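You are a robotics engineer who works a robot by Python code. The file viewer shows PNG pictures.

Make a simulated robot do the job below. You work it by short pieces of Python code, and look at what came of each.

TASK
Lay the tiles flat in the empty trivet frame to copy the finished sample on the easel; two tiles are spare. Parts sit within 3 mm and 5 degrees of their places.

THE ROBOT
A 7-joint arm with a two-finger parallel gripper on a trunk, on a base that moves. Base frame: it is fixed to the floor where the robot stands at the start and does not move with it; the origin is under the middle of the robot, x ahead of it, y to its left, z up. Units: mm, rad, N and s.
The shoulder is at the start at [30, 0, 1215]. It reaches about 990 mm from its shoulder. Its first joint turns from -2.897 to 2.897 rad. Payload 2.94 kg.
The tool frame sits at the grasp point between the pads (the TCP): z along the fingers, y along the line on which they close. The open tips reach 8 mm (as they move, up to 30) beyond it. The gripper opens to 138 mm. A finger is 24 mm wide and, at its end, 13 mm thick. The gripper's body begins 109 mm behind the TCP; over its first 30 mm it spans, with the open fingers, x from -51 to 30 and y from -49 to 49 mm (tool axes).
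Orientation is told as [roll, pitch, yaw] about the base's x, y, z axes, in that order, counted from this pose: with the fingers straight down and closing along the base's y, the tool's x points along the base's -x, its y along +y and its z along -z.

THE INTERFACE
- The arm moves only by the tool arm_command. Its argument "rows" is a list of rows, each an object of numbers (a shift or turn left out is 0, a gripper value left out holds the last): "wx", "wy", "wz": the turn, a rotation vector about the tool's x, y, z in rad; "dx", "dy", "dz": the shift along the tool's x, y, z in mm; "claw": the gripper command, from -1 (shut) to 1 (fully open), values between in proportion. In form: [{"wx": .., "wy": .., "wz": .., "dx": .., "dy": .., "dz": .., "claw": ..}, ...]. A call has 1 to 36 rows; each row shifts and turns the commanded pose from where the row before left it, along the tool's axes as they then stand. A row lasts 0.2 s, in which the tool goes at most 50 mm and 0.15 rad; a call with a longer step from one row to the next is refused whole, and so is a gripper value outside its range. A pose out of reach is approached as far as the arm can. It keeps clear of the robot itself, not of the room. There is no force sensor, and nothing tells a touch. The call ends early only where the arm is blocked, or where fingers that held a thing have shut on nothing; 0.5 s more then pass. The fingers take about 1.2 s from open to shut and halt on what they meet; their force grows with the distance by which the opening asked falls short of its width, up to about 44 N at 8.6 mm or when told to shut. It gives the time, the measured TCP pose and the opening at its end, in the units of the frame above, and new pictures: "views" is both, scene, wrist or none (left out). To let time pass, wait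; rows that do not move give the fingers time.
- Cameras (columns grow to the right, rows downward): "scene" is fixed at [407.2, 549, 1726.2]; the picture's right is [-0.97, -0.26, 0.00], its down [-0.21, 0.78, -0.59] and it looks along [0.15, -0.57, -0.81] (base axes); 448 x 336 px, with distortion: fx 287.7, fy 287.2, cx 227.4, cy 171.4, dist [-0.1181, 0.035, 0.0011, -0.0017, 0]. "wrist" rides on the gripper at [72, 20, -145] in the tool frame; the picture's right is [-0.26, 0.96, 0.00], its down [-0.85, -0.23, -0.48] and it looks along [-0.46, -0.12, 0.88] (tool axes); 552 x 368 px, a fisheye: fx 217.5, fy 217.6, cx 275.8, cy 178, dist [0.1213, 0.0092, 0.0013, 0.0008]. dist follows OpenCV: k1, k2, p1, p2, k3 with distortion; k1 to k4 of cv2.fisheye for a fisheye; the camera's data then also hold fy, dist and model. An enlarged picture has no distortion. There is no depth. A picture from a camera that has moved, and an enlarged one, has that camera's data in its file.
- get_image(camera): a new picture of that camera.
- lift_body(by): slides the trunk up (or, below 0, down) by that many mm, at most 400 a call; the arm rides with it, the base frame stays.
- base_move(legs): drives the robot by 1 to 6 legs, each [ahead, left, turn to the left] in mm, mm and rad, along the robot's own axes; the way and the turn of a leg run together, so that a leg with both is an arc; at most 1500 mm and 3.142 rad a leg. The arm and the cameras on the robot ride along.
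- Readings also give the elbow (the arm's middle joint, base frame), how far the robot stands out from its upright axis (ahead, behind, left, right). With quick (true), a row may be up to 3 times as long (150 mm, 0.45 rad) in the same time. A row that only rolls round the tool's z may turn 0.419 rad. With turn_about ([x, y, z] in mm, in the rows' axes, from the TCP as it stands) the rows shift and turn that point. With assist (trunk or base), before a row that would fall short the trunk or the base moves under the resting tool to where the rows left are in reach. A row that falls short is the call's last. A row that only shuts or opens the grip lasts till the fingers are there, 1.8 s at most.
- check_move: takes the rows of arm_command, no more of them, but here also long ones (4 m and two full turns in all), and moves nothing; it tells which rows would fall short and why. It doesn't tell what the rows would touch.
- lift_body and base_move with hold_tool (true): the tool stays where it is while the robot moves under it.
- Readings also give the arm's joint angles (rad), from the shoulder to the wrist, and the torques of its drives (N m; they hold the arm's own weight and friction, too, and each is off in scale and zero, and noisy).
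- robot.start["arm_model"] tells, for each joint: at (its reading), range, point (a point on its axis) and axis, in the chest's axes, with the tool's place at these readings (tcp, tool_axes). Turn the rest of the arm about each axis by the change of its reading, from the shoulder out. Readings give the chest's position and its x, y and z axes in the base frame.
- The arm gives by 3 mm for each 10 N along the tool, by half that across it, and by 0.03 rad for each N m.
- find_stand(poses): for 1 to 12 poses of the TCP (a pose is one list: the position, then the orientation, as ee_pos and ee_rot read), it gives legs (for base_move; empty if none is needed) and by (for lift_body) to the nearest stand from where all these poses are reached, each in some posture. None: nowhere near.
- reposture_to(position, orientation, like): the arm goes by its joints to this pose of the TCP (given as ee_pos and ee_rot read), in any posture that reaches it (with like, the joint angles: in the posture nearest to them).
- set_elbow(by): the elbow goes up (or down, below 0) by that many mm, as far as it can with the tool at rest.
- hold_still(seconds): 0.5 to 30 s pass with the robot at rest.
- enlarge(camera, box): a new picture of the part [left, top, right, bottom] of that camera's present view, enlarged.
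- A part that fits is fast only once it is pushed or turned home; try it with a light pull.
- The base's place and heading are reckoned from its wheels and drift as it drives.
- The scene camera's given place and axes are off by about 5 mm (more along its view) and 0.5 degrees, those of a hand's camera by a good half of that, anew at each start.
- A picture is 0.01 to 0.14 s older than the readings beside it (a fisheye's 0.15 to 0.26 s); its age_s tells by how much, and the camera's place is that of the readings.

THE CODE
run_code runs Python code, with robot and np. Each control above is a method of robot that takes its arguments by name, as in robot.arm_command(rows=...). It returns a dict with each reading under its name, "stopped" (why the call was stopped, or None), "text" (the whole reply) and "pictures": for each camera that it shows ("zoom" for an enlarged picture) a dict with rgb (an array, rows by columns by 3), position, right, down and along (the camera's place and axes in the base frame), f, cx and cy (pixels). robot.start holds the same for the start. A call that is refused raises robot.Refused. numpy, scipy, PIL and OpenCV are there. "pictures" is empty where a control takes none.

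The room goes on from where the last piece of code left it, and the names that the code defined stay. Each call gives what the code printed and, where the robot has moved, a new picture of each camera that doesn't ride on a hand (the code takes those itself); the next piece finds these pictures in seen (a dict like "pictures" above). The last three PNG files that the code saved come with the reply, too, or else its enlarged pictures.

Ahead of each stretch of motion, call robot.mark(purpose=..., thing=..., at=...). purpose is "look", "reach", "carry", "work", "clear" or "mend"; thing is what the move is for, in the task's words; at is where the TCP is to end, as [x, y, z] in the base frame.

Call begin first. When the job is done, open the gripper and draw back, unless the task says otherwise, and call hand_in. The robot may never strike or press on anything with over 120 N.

Request:
begin()

```text
The code runs in /workdir/runs/start0.
clock: 0.0
ee_pos: [382.1, -202.3, 1097.3]
ee_rot: [-0.001, -0.001, -0.001]
width: 137.8
joint angles: [0.389, 0.22, -0.15, 2.026, 0.042, 0.899, -0.562]
joint torques: [-0.14, -10.51, -0.36, -5.77, -0.06, -0.11, 0.01]
elbow: [130.4, -46.5, 1558.7]
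trunk travel left (down, up): [-435.0, 18.0]
robot x, y, heading: [0.9, -1.7, 0.001]
stands out: [434.0, 283.0, 283.0, 296.0]
chest position: [0.2, 0.2, 1215.2]
chest axes: [[1.0, 0.0, 0.0], [0.0, 1.0, 0.0], [0.0, 0.0, 1.0]]
at 0 s; pictures: scene
```

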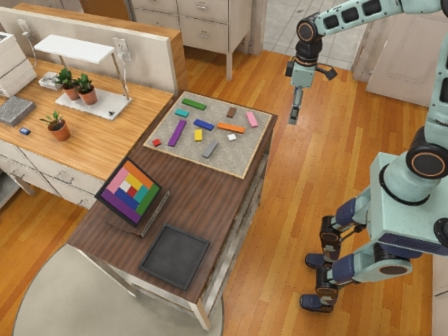

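```python
import cv2
from PIL import Image
print(robot.start.keys())
print(robot.start['text'])
print(robot.start['arm_model'])
for k,v in robot.start['pictures']['scene'].items():
    if k!='rgb': print(k,v)
z1=robot.enlarge(camera='scene',box=[135,80,285,190])
z2=robot.enlarge(camera='scene',box=[85,150,185,240])
z3=robot.enlarge(camera='scene',box=[125,210,225,300])
for z in (z1,z2,z3):
    print(z['text']); 
    for k,v in z['pictures']['zoom'].items():
        print(k, v.shape if k=='rgb' else v)
```

```text
dict_keys(['stopped', 'text', 'clock', 'ee_pos', 'ee_rot', 'width', 'joint angles', 'joint torques', 'elbow', 'trunk travel left (down, up)', 'robot x, y, heading', 'stands out', 'chest position', 'chest axes', 'pictures', 'arm_model'])
clock: 0.0
ee_pos: [382.1, -202.3, 1097.3]
ee_rot: [-0.001, -0.001, -0.001]
width: 137.8
joint angles: [0.389, 0.22, -0.15, 2.026, 0.042, 0.899, -0.562]
joint torques: [-0.14, -10.51, -0.36, -5.77, -0.06, -0.11, 0.01]
elbow: [130.4, -46.5, 1558.7]
trunk travel left (down, up): [-435.0, 18.0]
robot x, y, heading: [0.9, -1.7, 0.001]
stands out: [434.0, 283.0, 283.0, 296.0]
chest position: [0.2, 0.2, 1215.2]
chest axes: [[1.0, 0.0, 0.0], [0.0, 1.0, 0.0], [0.0, 0.0, 1.0]]
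{'at': [0.38868, 0.21991, -0.15027, 2.02563, 0.04189, 0.89902, -0.5613], 'range': [[-2.86234, 2.86234], [-1.46608, 2.05949], [-2.56563, 2.56563], [0.03491, 2.56563], [-2.86234, 2.86234], [-2.00713, 2.00713], [-3.00197, 3.00197]], 'point': [[30.0, 0.0, -140.0], [30.0, 0.0, 0.0], [51.8, -8.9, 105.4], [131.3, -47.0, 344.0], [224.2, -103.8, 301.0], [381.9, -202.9, 152.8], [381.9, -202.9, 82.8]], 'axis': [[0.0, 0.0, -1.0], [0.3789, 0.9254, 0.0], [0.2018, -0.0826, 0.9759], [0.5099, 0.8596, -0.0327], [0.6625, -0.4166, -0.6225], [0.5324, 0.8465, 0.0001], [0.0, 0.0001, -1.0]], 'slides': [False, False, False, False, False, False, False], 'tcp': [381.9, -202.9, -119.2], 'tool_axes': [[-1.0, 0.0001, 0.0], [0.0001, 1.0, 0.0001], [0.0, 0.0001, -1.0]]}
position [ 407.2  549.  1726.2]
right [-0.9659 -0.259   0.    ]
down [-0.2092  0.7801 -0.5896]
along [ 0.1527 -0.5695 -0.8077]
f 287.7
cx 227.4
cy 171.4
fy 287.2
dist [-0.1181  0.035   0.0011 -0.0017  0.    ]
model radial
age_s 0.05
2.92 times; it has an f, cx and cy of its own
position [ 407.2  549.  1726.2]
right [-0.9659 -0.259   0.    ]
down [-0.2092  0.7801 -0.5896]
along [ 0.1527 -0.5695 -0.8077]
f 841.0
cx 276.1
cy 276.0
age_s 0.05
rgb (333, 448, 3)
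3.58 times; it has an f, cx and cy of its own
position [ 407.2  549.  1726.2]
right [-0.9659 -0.259   0.    ]
down [-0.2092  0.7801 -0.5896]
along [ 0.1527 -0.5695 -0.8077]
f 1029.4
cx 562.8
cy 79.0
age_s 0.05
rgb (333, 448, 3)
3.52 times; it has an f, cx and cy of its own
position [ 407.2  549.  1726.2]
right [-0.9659 -0.259   0.    ]
down [-0.2092  0.7801 -0.5896]
along [ 0.1527 -0.5695 -0.8077]
f 1012.3
cx 414.5
cy -136.5
age_s 0.05
rgb (333, 448, 3)
at 0 s; pictures: 002_zoom.png, 003_zoom.png, 004_zoom.png
```

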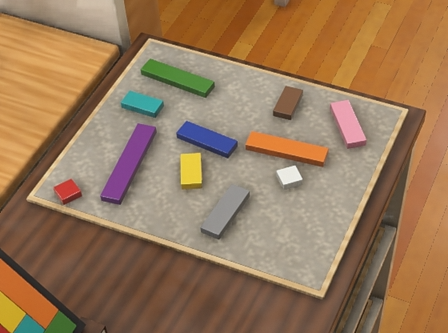

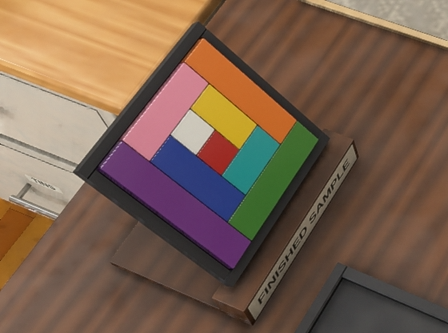

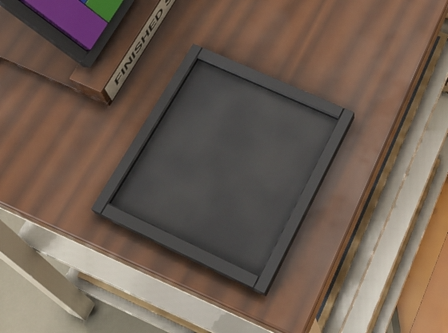

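```python
def save(p,name,scale=1):
    a=p['rgb'] if isinstance(p,dict) else p
    im=Image.fromarray(np.asarray(a).astype(np.uint8))
    if scale!=1: im=im.resize((int(im.width*scale),int(im.height*scale)),Image.LANCZOS)
    im.save(name)
w0=robot.get_image(camera='wrist')['pictures']['wrist']
for k,v in w0.items():
    print(k, v.shape if k=='rgb' else v)
save(w0,'w0.png',2)
zs=robot.enlarge(camera='scene',box=[92,155,172,232])['pictures']['zoom']
save(zs,'zs.png',2)
s0=robot.get_image(camera='scene')['pictures']['scene']
save(s0,'s0.png',2.5)
```

```text
position [ 310.2 -181.5 1241.2]
right [ 2.625e-01  9.649e-01 -3.000e-04]
down [ 0.849  -0.2309  0.4753]
along [ 0.4586 -0.1251 -0.8798]
f 217.5
cx 275.8
cy 178.0
fy 217.6
dist [0.1213 0.0092 0.0013 0.0008]
model fisheye
age_s 0.208
rgb (368, 552, 3)
at 0 s; pictures: w0.png, zs.png, s0.png
```

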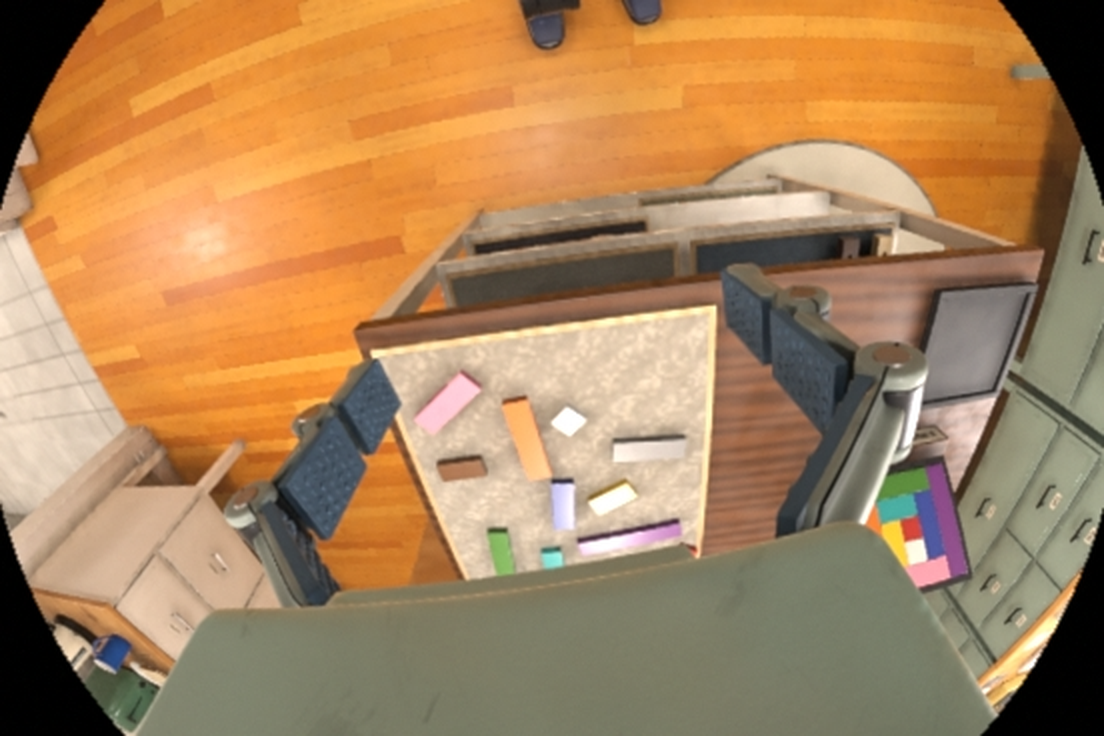

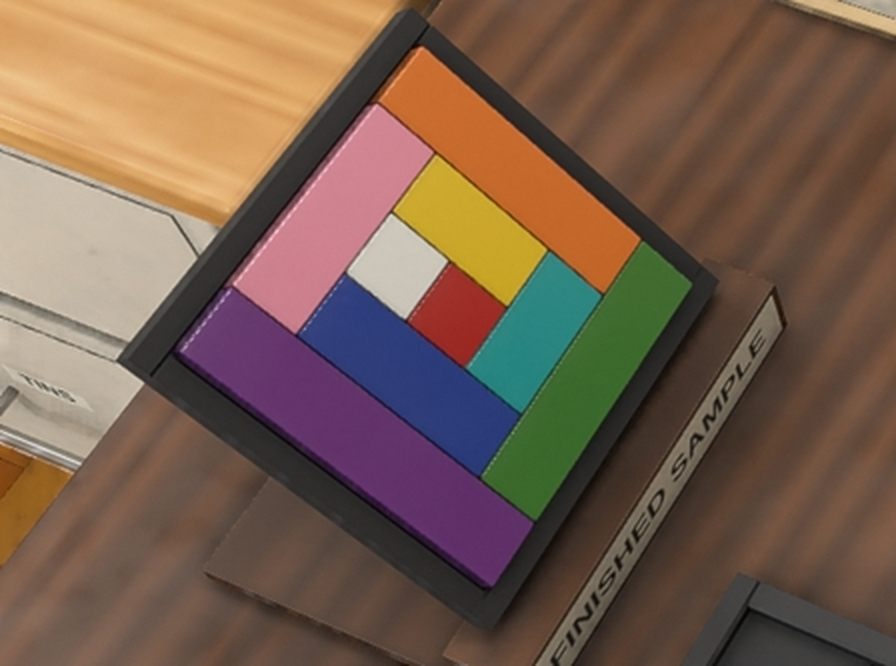

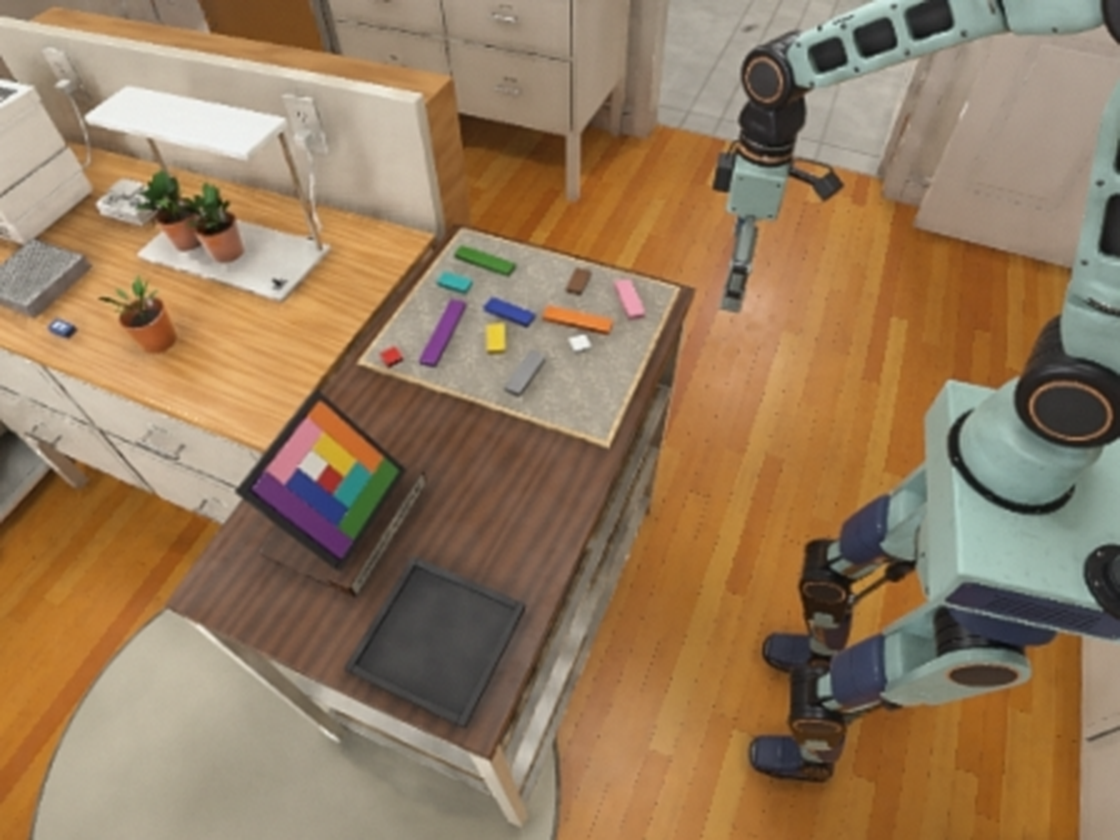

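```python
def ray(p,uv):
    uv=np.atleast_2d(np.array(uv,float))
    K=np.array([[p['f'],0,p['cx']],[0,p.get('fy',p['f']),p['cy']],[0,0,1]])
    m=p.get('model')
    if m=='fisheye':
        n=cv2.fisheye.undistortPoints(uv.reshape(-1,1,2),K,np.array(p['dist'],float)).reshape(-1,2)
    elif m is not None:
        n=cv2.undistortPoints(uv.reshape(-1,1,2),K,np.array(p['dist'],float)).reshape(-1,2)
    else:
        n=np.c_[(uv[:,0]-p['cx'])/p['f'],(uv[:,1]-p['cy'])/p['f']]
    d=n[:,:1]*np.array(p['right'])+n[:,1:]*np.array(p['down'])+np.array(p['along'])
    return d/np.linalg.norm(d,axis=1,keepdims=True)
def onz(p,uv,z):
    d=ray(p,uv);o=np.array(p['position'],float)
    return o+d*((z-o[2])/d[:,2])[:,None]
def proj(p,X):
    X=np.atleast_2d(np.array(X,float))-np.array(p['position'])
    c=np.c_[X@np.array(p['right']),X@np.array(p['down']),X@np.array(p['along'])]
    K=np.array([[p['f'],0,p['cx']],[0,p.get('fy',p['f']),p['cy']],[0,0,1]])
    m=p.get('model')
    if m=='fisheye':
        return cv2.fisheye.projectPoints(c.reshape(-1,1,3),np.zeros(3),np.zeros(3),K,np.array(p['dist'],float))[0].reshape(-1,2)
    if m is not None:
        return cv2.projectPoints(c.reshape(-1,1,3),np.zeros(3),np.zeros(3),K,np.array(p['dist'],float))[0].reshape(-1,2)
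    return np.c_[c[:,0]/c[:,2]*p['f']+p['cx'],c[:,1]/c[:,2]*p['f']+p['cy']]
def tri(obs):
    A=np.zeros((3,3));b=np.zeros(3)
    L=[]
    for p,uv in obs:
        d=ray(p,uv)[0];o=np.array(p['position'],float)
        M=np.eye(3)-np.outer(d,d);A+=M;b+=M@o;L.append((M,o))
    X=np.linalg.solve(A,b)
    return X,[round(float(np.linalg.norm(M@(X-o))),2) for M,o in L]
np.set_printoptions(precision=2,suppress=True)
Z1=z1['pictures']['zoom'];Z3=z3['pictures']['zoom']
for nm,a,b in [('white',(289,175),(568.5,420.5)),('matc',(408,109),(371,352)),('matc2',(323,296),(715,306)),('yellow',(191,169),(613,497)),('brown',(288,100),(462,468))]:
    print(nm,tri([(Z1,a),(w0,(np.array(b)+.5)/2-.5)]))
wa=robot.enlarge(camera='wrist',box=[195,175,305,250])['pictures']['zoom']
wb=robot.enlarge(camera='wrist',box=[440,130,530,215])['pictures']['zoom']
print({k:(v.shape if k=='rgb' else v) for k,v in wa.items()})
print({k:(v.shape if k=='rgb' else v) for k,v in wb.items()})
sa=robot.enlarge(camera='scene',box=[195,100,270,156])['pictures']['zoom']
save(wa,'wa.png',2);save(wb,'wb.png',2);save(sa,'sa.png',2)
```

```text
white (array([ 599.24, -241.86,  850.41]), [2.1, 2.1])
matc (array([ 460.6 , -422.19,  848.25]), [1.28, 1.28])
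matc2 (array([508.36, -62.51, 837.1 ]), [0.44, 0.44])
yellow (array([ 736.6 , -217.34,  848.74]), [2.95, 2.95])
brown (array([ 637.79, -386.69,  851.57]), [4.41, 4.41])
{'position': array([ 310.2, -181.5, 1241.2]), 'right': array([ 0.26,  0.96, -0.  ]), 'down': array([ 0.85, -0.23,  0.48]), 'along': array([ 0.46, -0.13, -0.88]), 'f': 1040.6, 'cx': 408.1, 'cy': 101.5, 'age_s': 0.208, 'rgb': (552, 552, 3)}
{'position': array([ 310.2, -181.5, 1241.2]), 'right': array([ 0.26,  0.96, -0.  ]), 'down': array([ 0.85, -0.23,  0.48]), 'along': array([ 0.46, -0.13, -0.88]), 'f': 679.8, 'cx': -584.4, 'cy': 300.9, 'age_s': 0.208, 'rgb': (552, 552, 3)}
at 0 s; pictures: wa.png, wb.png, sa.png
```

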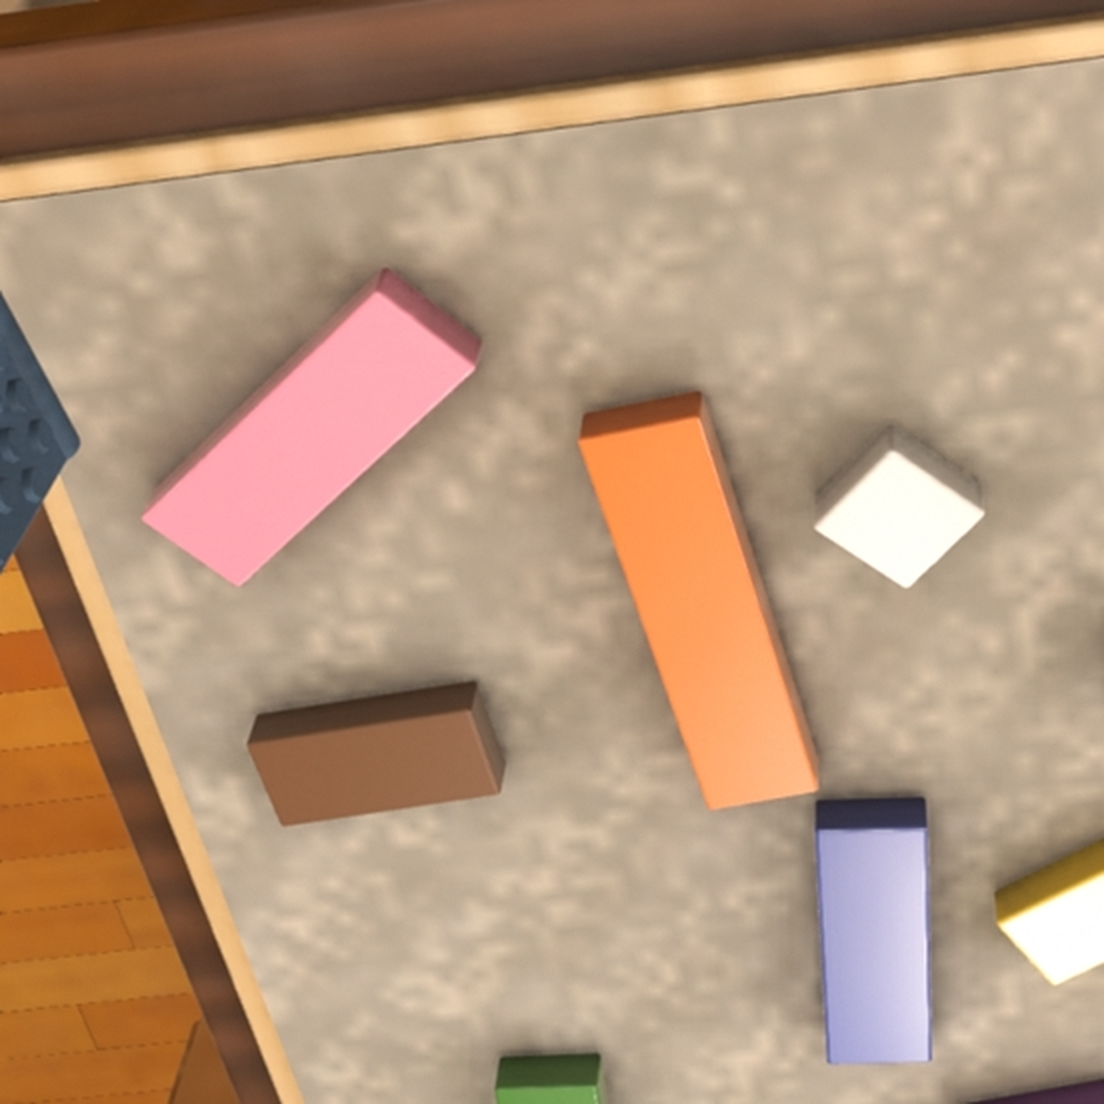

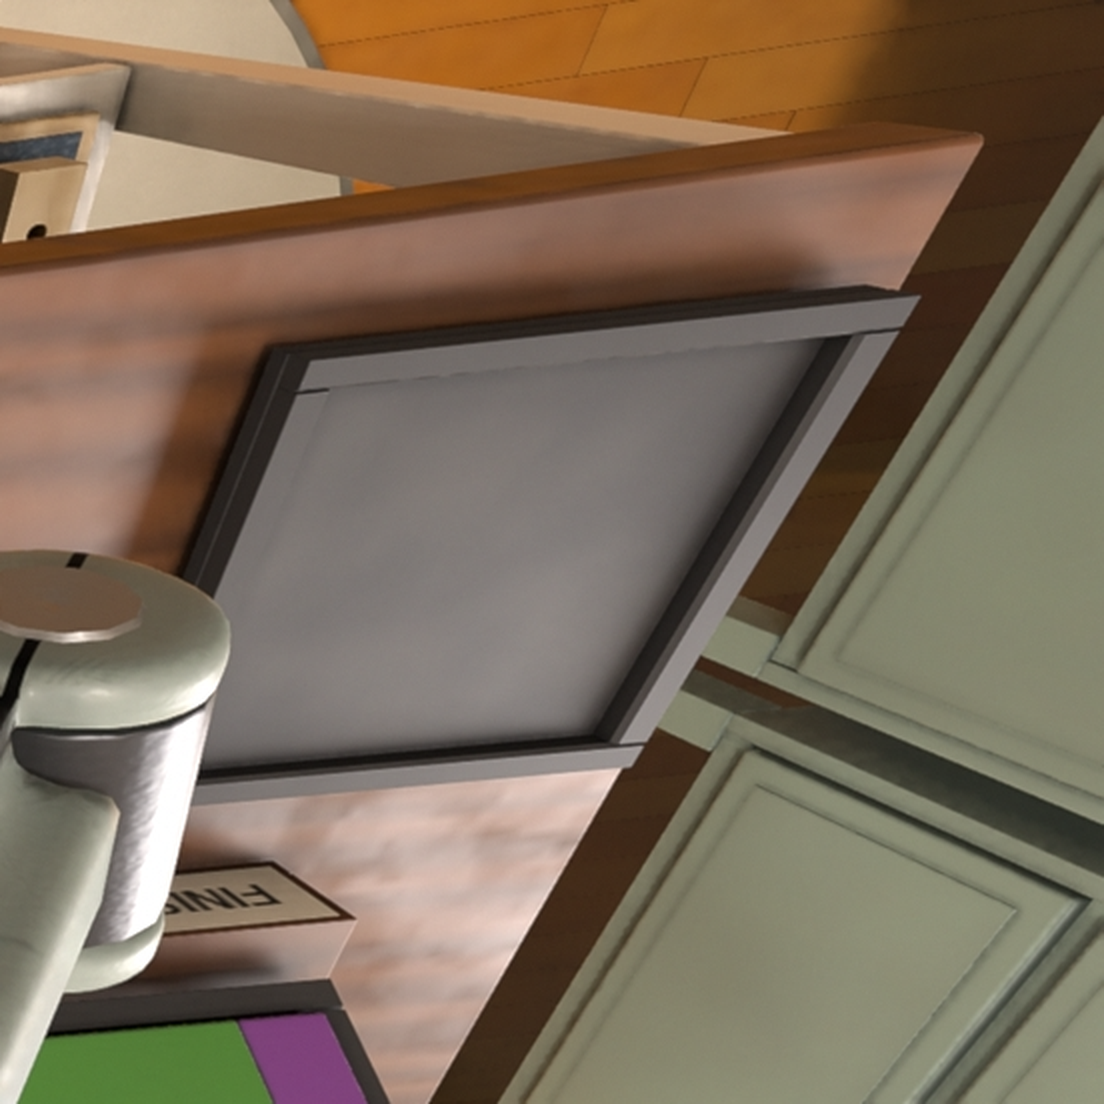

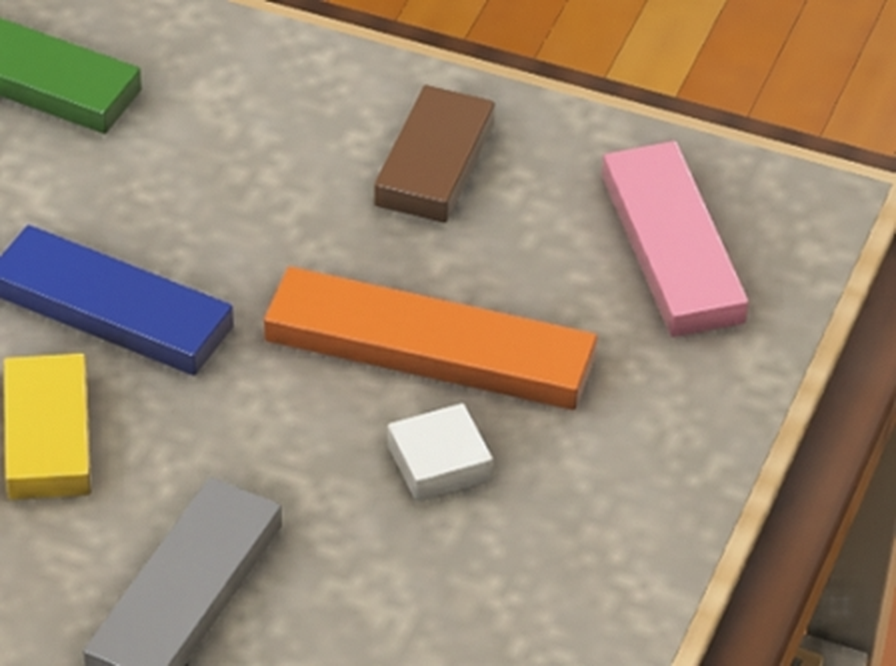

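```python
def h(uv,s=2): return (np.array(uv,float)+.5)/s-.5
cor={'pink':[((380,291),(746,302)),((475,369),(673,318)),((239,586),(604,155)),((143,518),(676,142))],
'orange':[((580,441),(597,335)),((699,416),(577,388)),((817,790),(266,319)),((711,809),(288,267))],
'white':[((893,448),(492,459)),((984,513),(418,482)),((907,587),(388,425)),((815,527),(462,404))]}
for k,v in cor.items():
    P=[]
    for a,b in v:
        X,r=tri([(wa,h(a)),(sa,h(b))]);P.append(X);print(k,X,r)
    P=np.array(P);print(np.linalg.norm(P-np.roll(P,1,0),axis=1))
sf=robot.enlarge(camera='scene',box=[135,220,215,293])['pictures']['zoom']
sb=robot.enlarge(camera='scene',box=[145,93,220,152])['pictures']['zoom']
wc=robot.enlarge(camera='wrist',box=[235,205,355,300])['pictures']['zoom']
save(sf,'sf.png',3);save(sb,'sb.png',2);save(wc,'wc.png',2)
```

```text
pink [ 508.34 -333.52  856.03] [1.39, 1.39]
pink [ 532.87 -320.69  854.55] [0.85, 0.85]
pink [ 575.1  -394.49  856.58] [1.91, 1.91]
pink [ 550.28 -407.36  857.69] [1.86, 1.86]
[84.94 27.72 85.05 27.98]
orange [ 557.25 -304.41  855.04] [1.13, 1.13]
orange [ 558.03 -276.72  855.07] [1.37, 1.37]
orange [ 674.62 -281.36  854.  ] [1.8, 1.8]
orange [ 674.24 -309.03  853.76] [2.0, 2.0]
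[117.09  27.7  116.68  27.67]
white [ 579.25 -237.32  853.22] [1.5, 1.5]
white [ 602.23 -221.28  852.54] [0.87, 0.87]
white [ 618.9  -243.97  852.78] [1.4, 1.4]
white [ 596.02 -260.24  853.14] [1.44, 1.44]
[28.4  28.03 28.16 28.08]
at 0 s; pictures: sf.png, sb.png, wc.png
```

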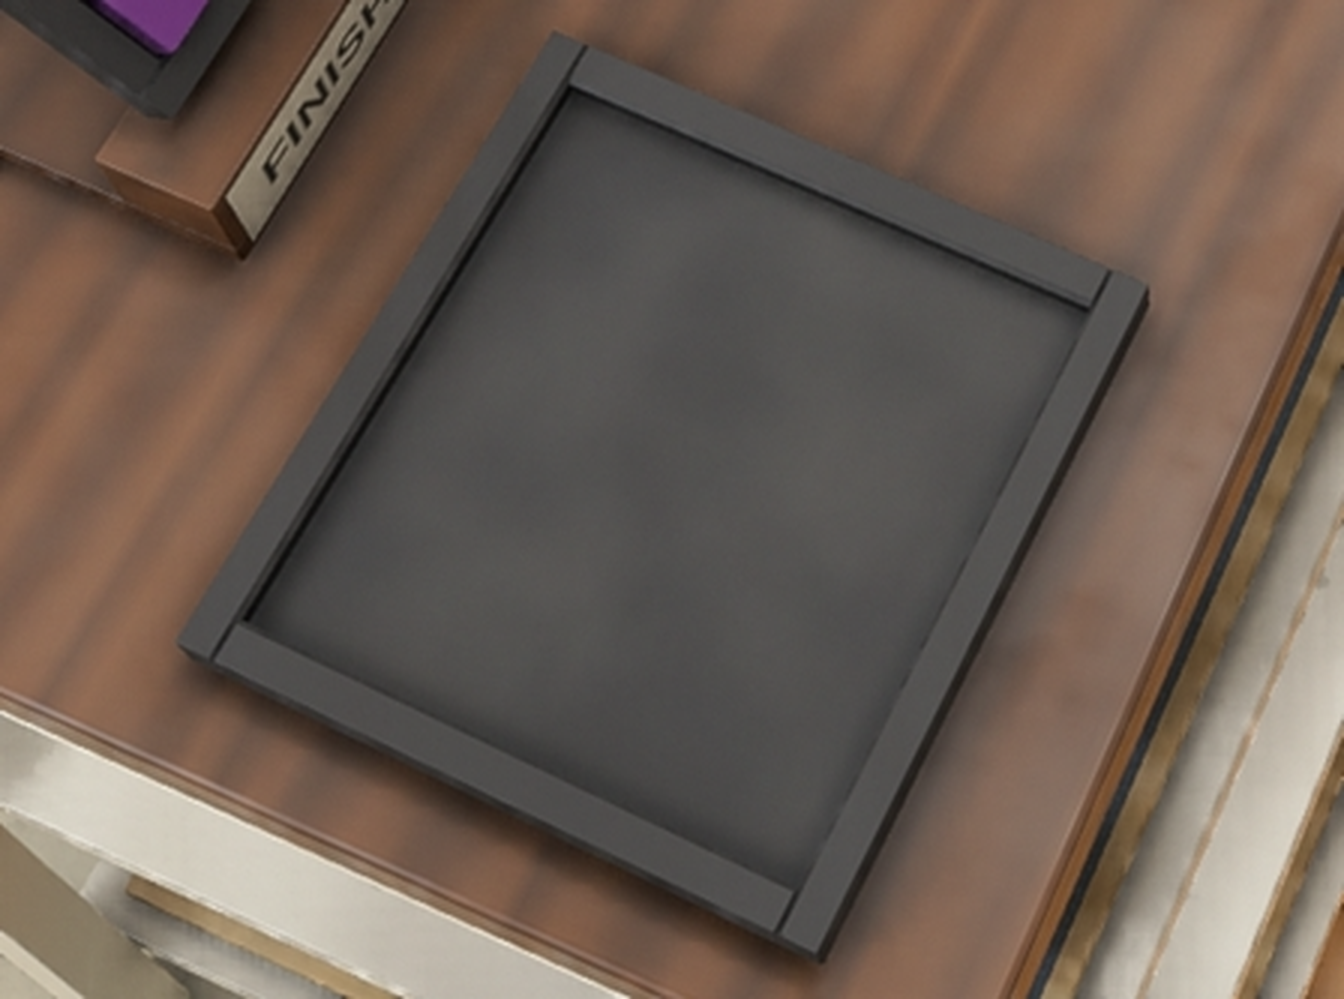

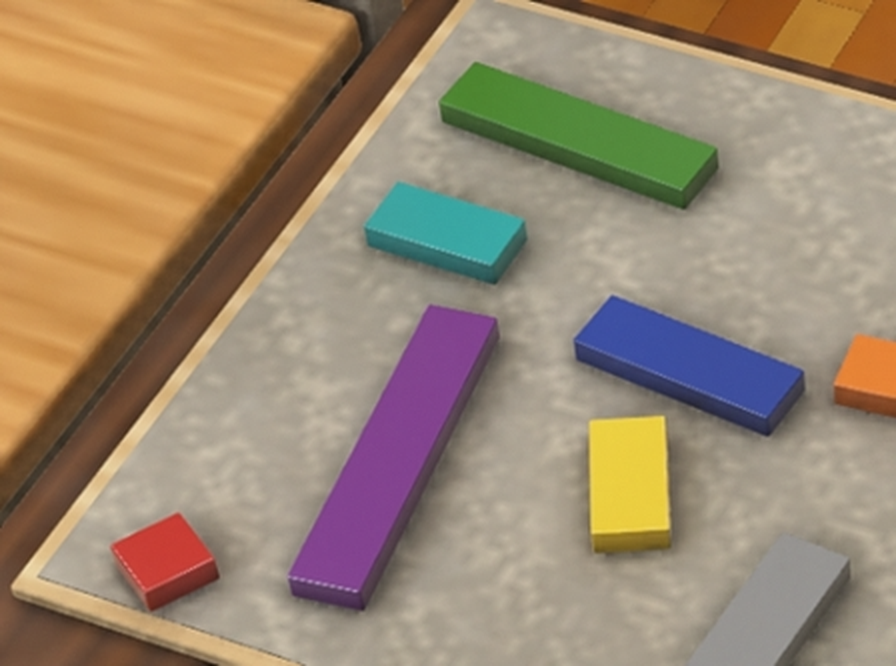

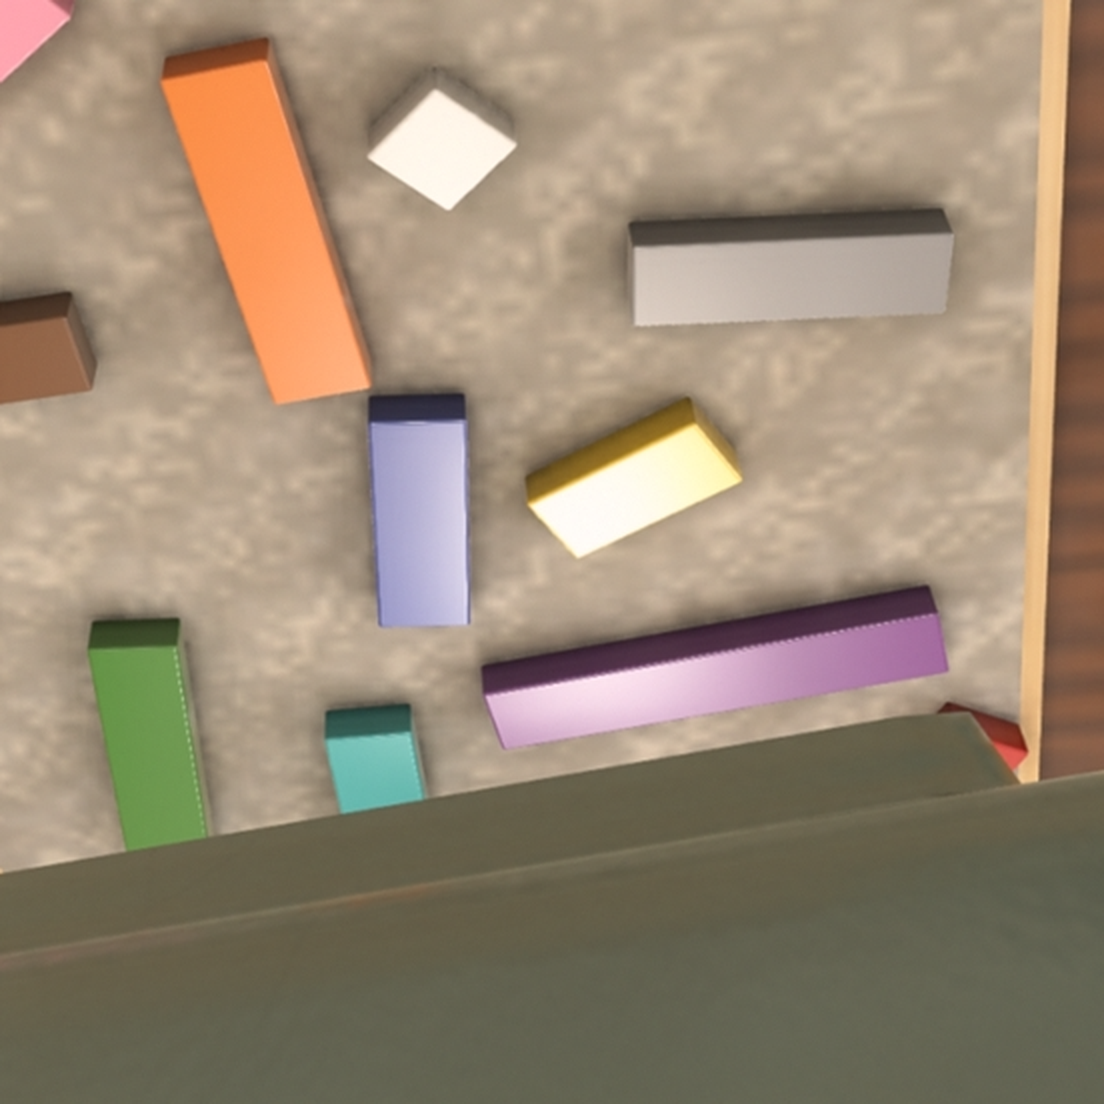

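```python
for nm,a,b in [('o nr',(1149,286),(311,361)),('o nl',(819,951),(920,296)),('o fl',(178,643),(632,766)),('i nr',(1093,305),(329,390)),('i nl',(795,893),(862,333)),('i fl',(237,622),(609,742))]:
    print(nm,tri([(sf,h(a,3)),(wb,h(b))]))
print(onz(sf,h([(554,32),(1149,286),(819,951),(178,643)],3),850))
P=onz(sf,h([(569,85),(1093,305),(795,893),(237,622)],3),850);print(P,np.linalg.norm(P-np.roll(P,1,0),axis=1))
sbc={'green':[(476,63),(717,148),(685,191),(440,103)],'teal':[(399,183),(525,222),(494,266),(365,227)],'blue':[(612,296),(804,372),(769,418),(575,340)],
'yellow':[(590,420),(665,416),(669,531),(593,536)],'purple':[(430,305),(498,318),(362,591),(289,577)],'red':[(178,514),(215,559),(147,593),(111,547)]}
for k,v in sbc.items():
    P=onz(sb,h(v),853);print(k,P.mean(0),np.linalg.norm(P-np.roll(P,1,0),axis=1))
zs2=robot.enlarge(camera='wrist',box=[425,220,495,300])['pictures']['zoom'];save(zs2,'zs2.png',2)
g0=robot.enlarge(camera='scene',box=[262,55,342,130])['pictures']['zoom'];save(g0,'g0.png',3)
g1=robot.enlarge(camera='wrist',box=[345,120,440,215])['pictures']['zoom'];save(g1,'g1.png',2)
```

```text
o nr (array([553.81, 214.39, 845.82]), [0.28, 0.28])
o nl (array([578.9 , 382.04, 846.32]), [0.49, 0.49])
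o fl (array([745.89, 357.05, 847.23]), [0.64, 0.64])
i nr (array([565.76, 222.45, 845.23]), [0.31, 0.31])
i nl (array([588.28, 371.72, 845.31]), [0.74, 0.74])
i fl (array([735.11, 348.73, 845.1 ]), [1.06, 1.06])
[[720.76 189.98 850.  ]
 [553.38 215.87 850.  ]
 [578.66 382.58 850.  ]
 [745.45 357.36 850.  ]]
[[711.43 202.75 850.  ]
 [565.19 224.09 850.  ]
 [588.03 372.42 850.  ]
 [734.33 349.36 850.  ]] [148.39 147.78 150.07 148.1 ]
green [ 820.75 -400.25  853.  ] [ 28.46 116.84  28.64 117.89]
teal [ 852.96 -329.89  853.  ] [28.37 58.05 27.61 58.46]
blue [ 735.24 -284.04  853.  ] [27.79 87.83 27.79 88.03]
yellow [ 737.74 -217.93  853.  ] [59.92 28.67 59.5  28.22]
purple [ 828.3  -210.82  853.  ] [147.78  28.39 147.29  28.43]
red [ 891.94 -135.7   853.  ] [27.88 28.13 28.1  28.11]
at 0 s; pictures: zs2.png, g0.png, g1.png
```

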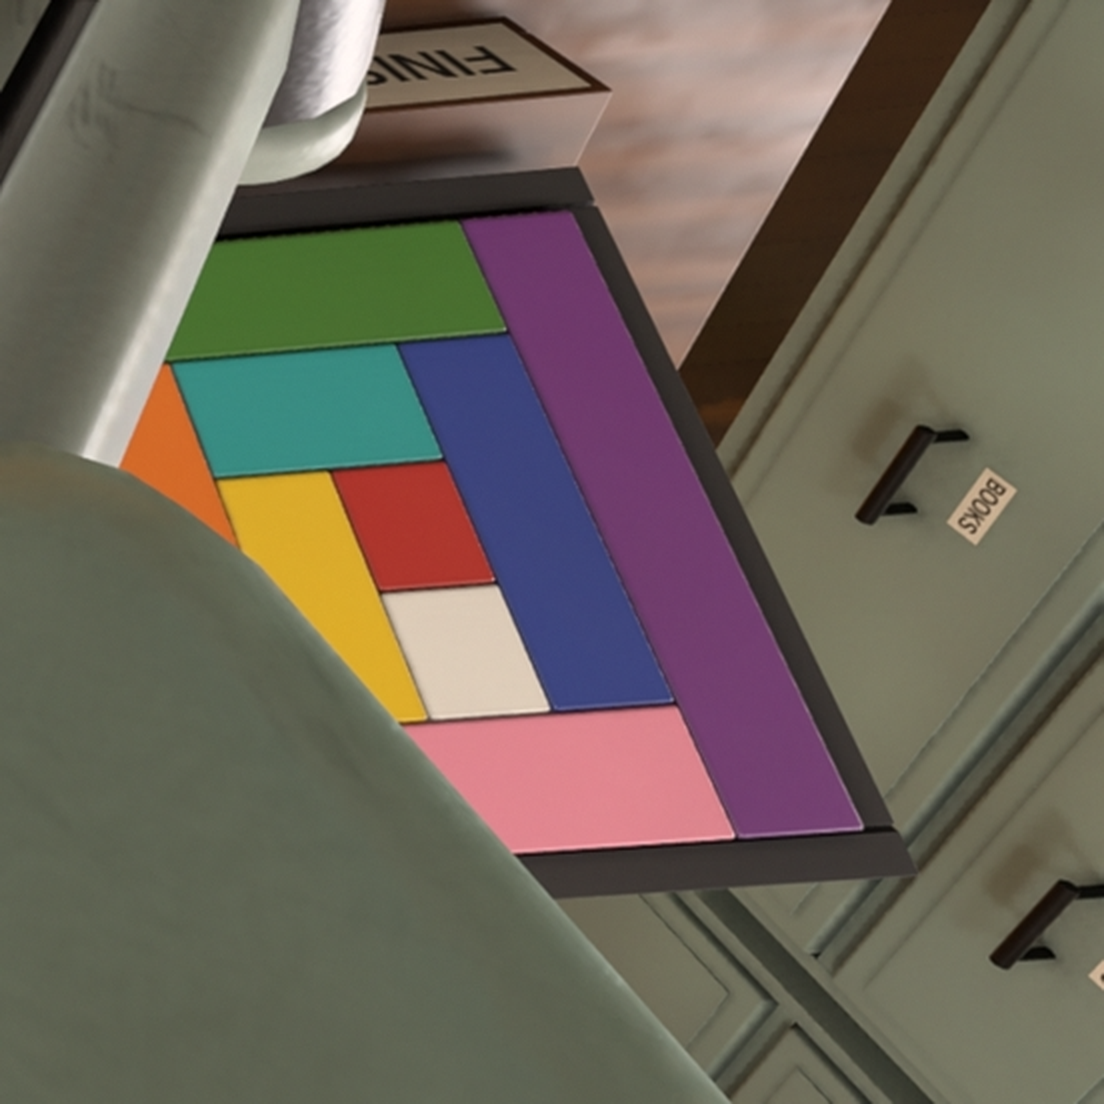

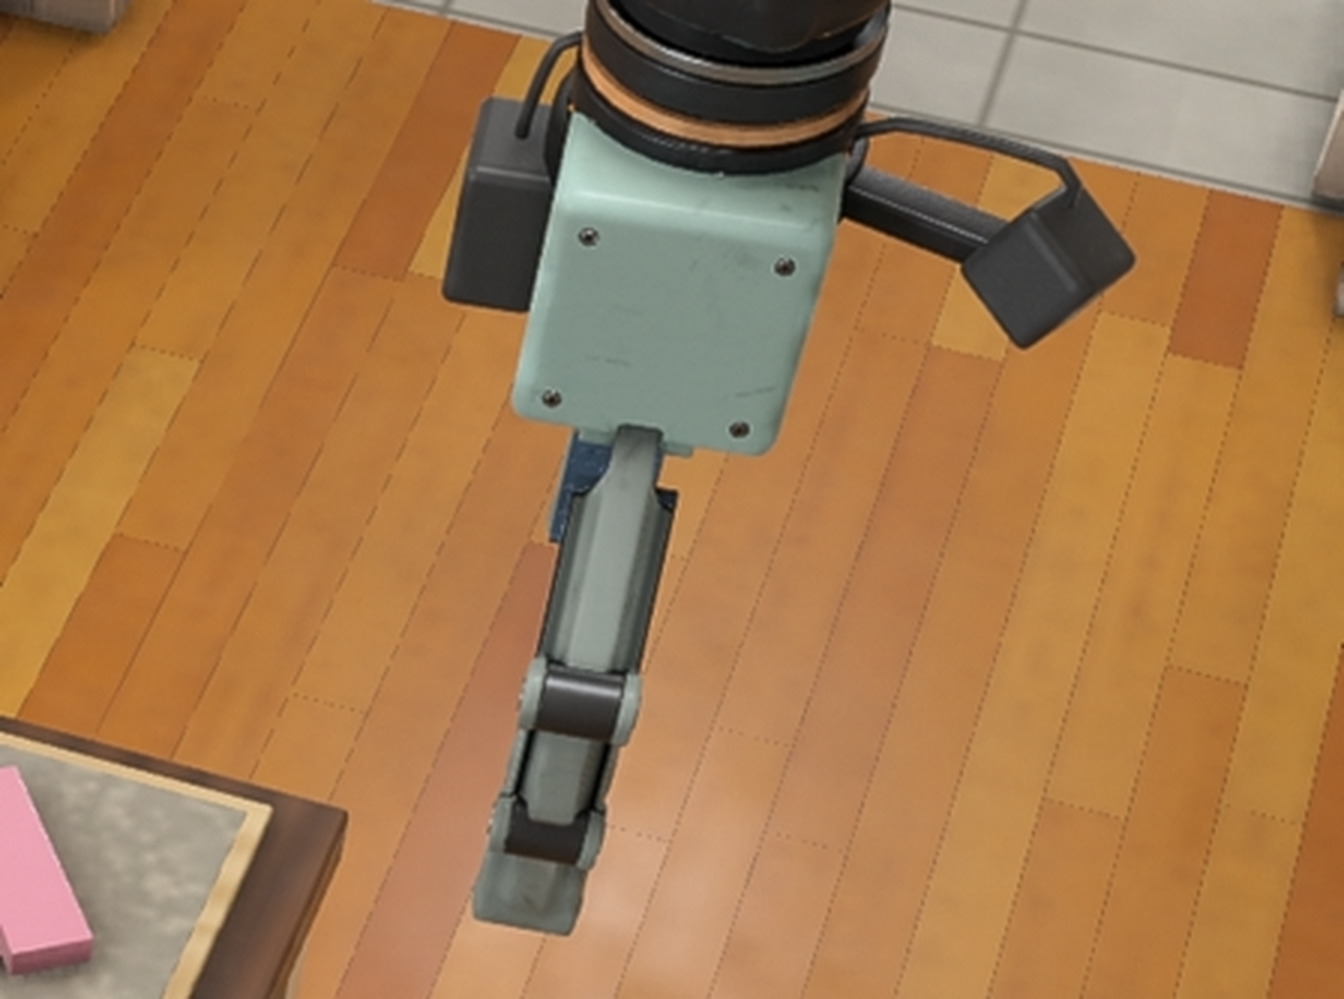

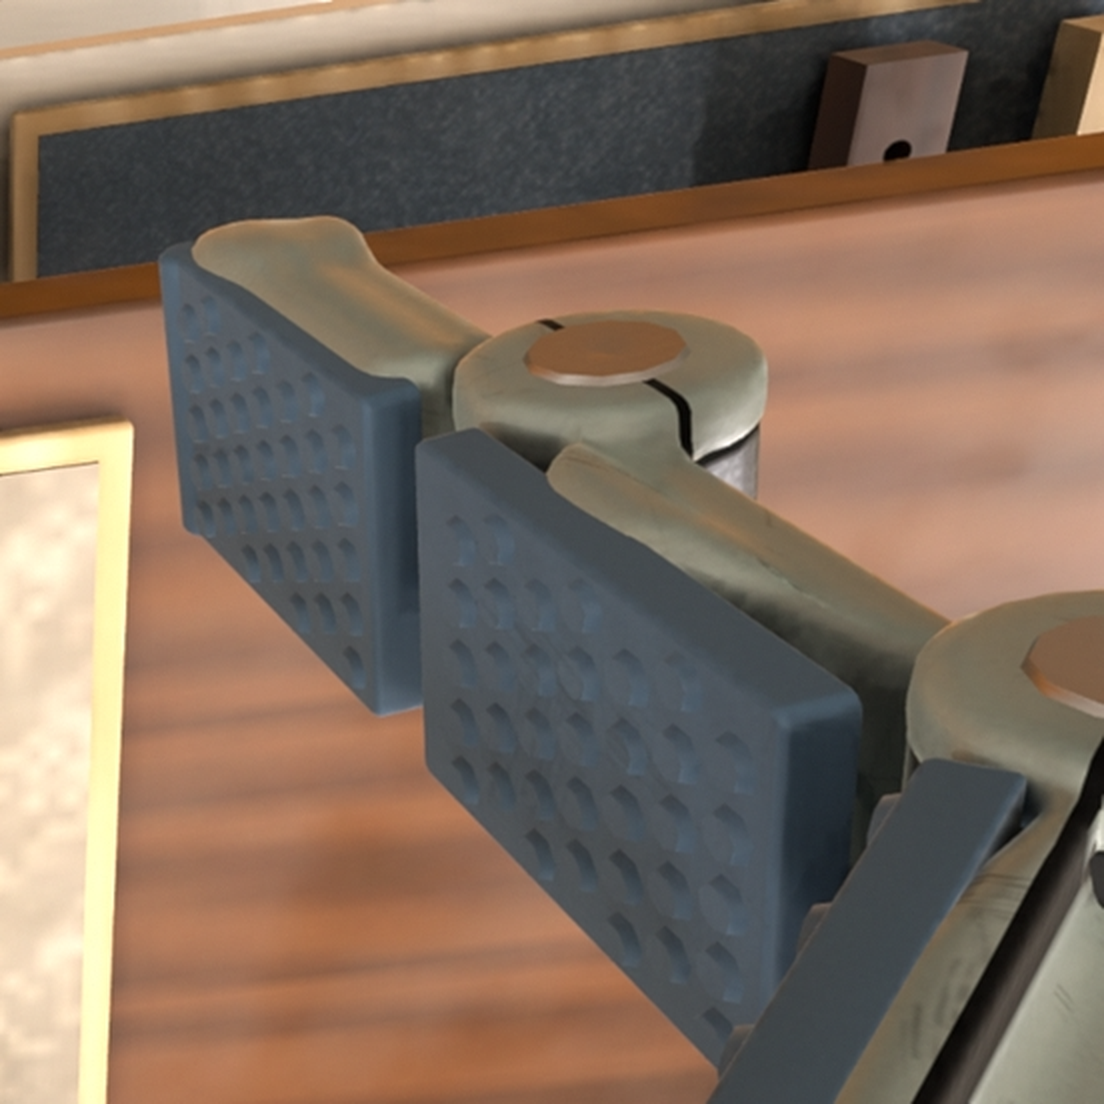

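```python
r=robot.get_image(camera='wrist');print(r.keys());print(r['text'])
np.set_printoptions(precision=4,suppress=True)
print(robot.start['ee_pos'],robot.start['ee_rot'],w0['position'],w0['right'],w0['down'],w0['along'])
poses=[[892,-136,880,0,0,0.6],[821,-400,880,0,0,0.1],[853,-330,880,0,0,0],[828,-211,880,0,0,1.5],[828,-211,880,0,0,-1.6],[541,-364,880,0,0,-1],[650,287,875,0,0,-0.15],[660,346,875,0,0,-0.15],[710,278,875,0,0,1.42],[590,280,875,0,0,-1.72]]
print(robot.find_stand(poses=poses)['text'])
for p in poses: print(p,robot.find_stand(poses=[p])['text'])
print([m for m in dir(robot) if not m.startswith('_')])
```

```text
dict_keys(['stopped', 'text', 'taken', 'pictures'])
taken
[382.1, -202.3, 1097.3] [-0.001, -0.001, -0.001] [ 310.2 -181.5 1241.2] [ 0.2625  0.9649 -0.0003] [ 0.849  -0.2309  0.4753] [ 0.4586 -0.1251 -0.8798]
legs: None
by: None
[892, -136, 880, 0, 0, 0.6] legs: None
by: None
[821, -400, 880, 0, 0, 0.1] legs: [[375.0, -750.0, 0.0]]
by: 0.0
[853, -330, 880, 0, 0, 0] legs: [[525.0, -750.0, 0.0]]
by: 0.0
[828, -211, 880, 0, 0, 1.5] legs: [[150.0, -150.0, 0.0]]
by: 0.0
[828, -211, 880, 0, 0, -1.6] legs: [[150.0, -150.0, 0.0]]
by: 0.0
[541, -364, 880, 0, 0, -1] legs: [[75.0, 0.0, 0.0]]
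by: 0.0
[650, 287, 875, 0, 0, -0.15] legs: [[150.0, 0.0, 0.0]]
by: 0.0
[660, 346, 875, 0, 0, -0.15] legs: [[150.0, 75.0, 0.0]]
by: 0.0
[710, 278, 875, 0, 0, 1.42] legs: [[150.0, 75.0, 0.0]]
by: 0.0
[590, 280, 875, 0, 0, -1.72] legs: [[75.0, 0.0, 0.0]]
by: 0.0
['Refused', 'start']
at 0 s; pictures: scene
```

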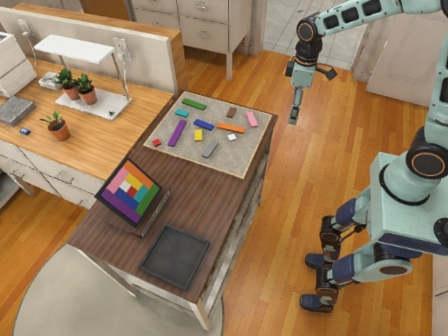

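```python
np.set_printoptions(precision=2,suppress=True)
t1=robot.enlarge(camera='wrist',box=[165,85,345,200])['pictures']['zoom'];save(t1,'t1.png',2)
t2=robot.enlarge(camera='scene',box=[160,250,260,335])['pictures']['zoom'];save(t2,'t2.png',2)
t3=robot.enlarge(camera='scene',box=[230,130,448,330])['pictures']['zoom'];save(t3,'t3.png',2)
```

```text
at 0 s; pictures: t1.png, t2.png, t3.png
```

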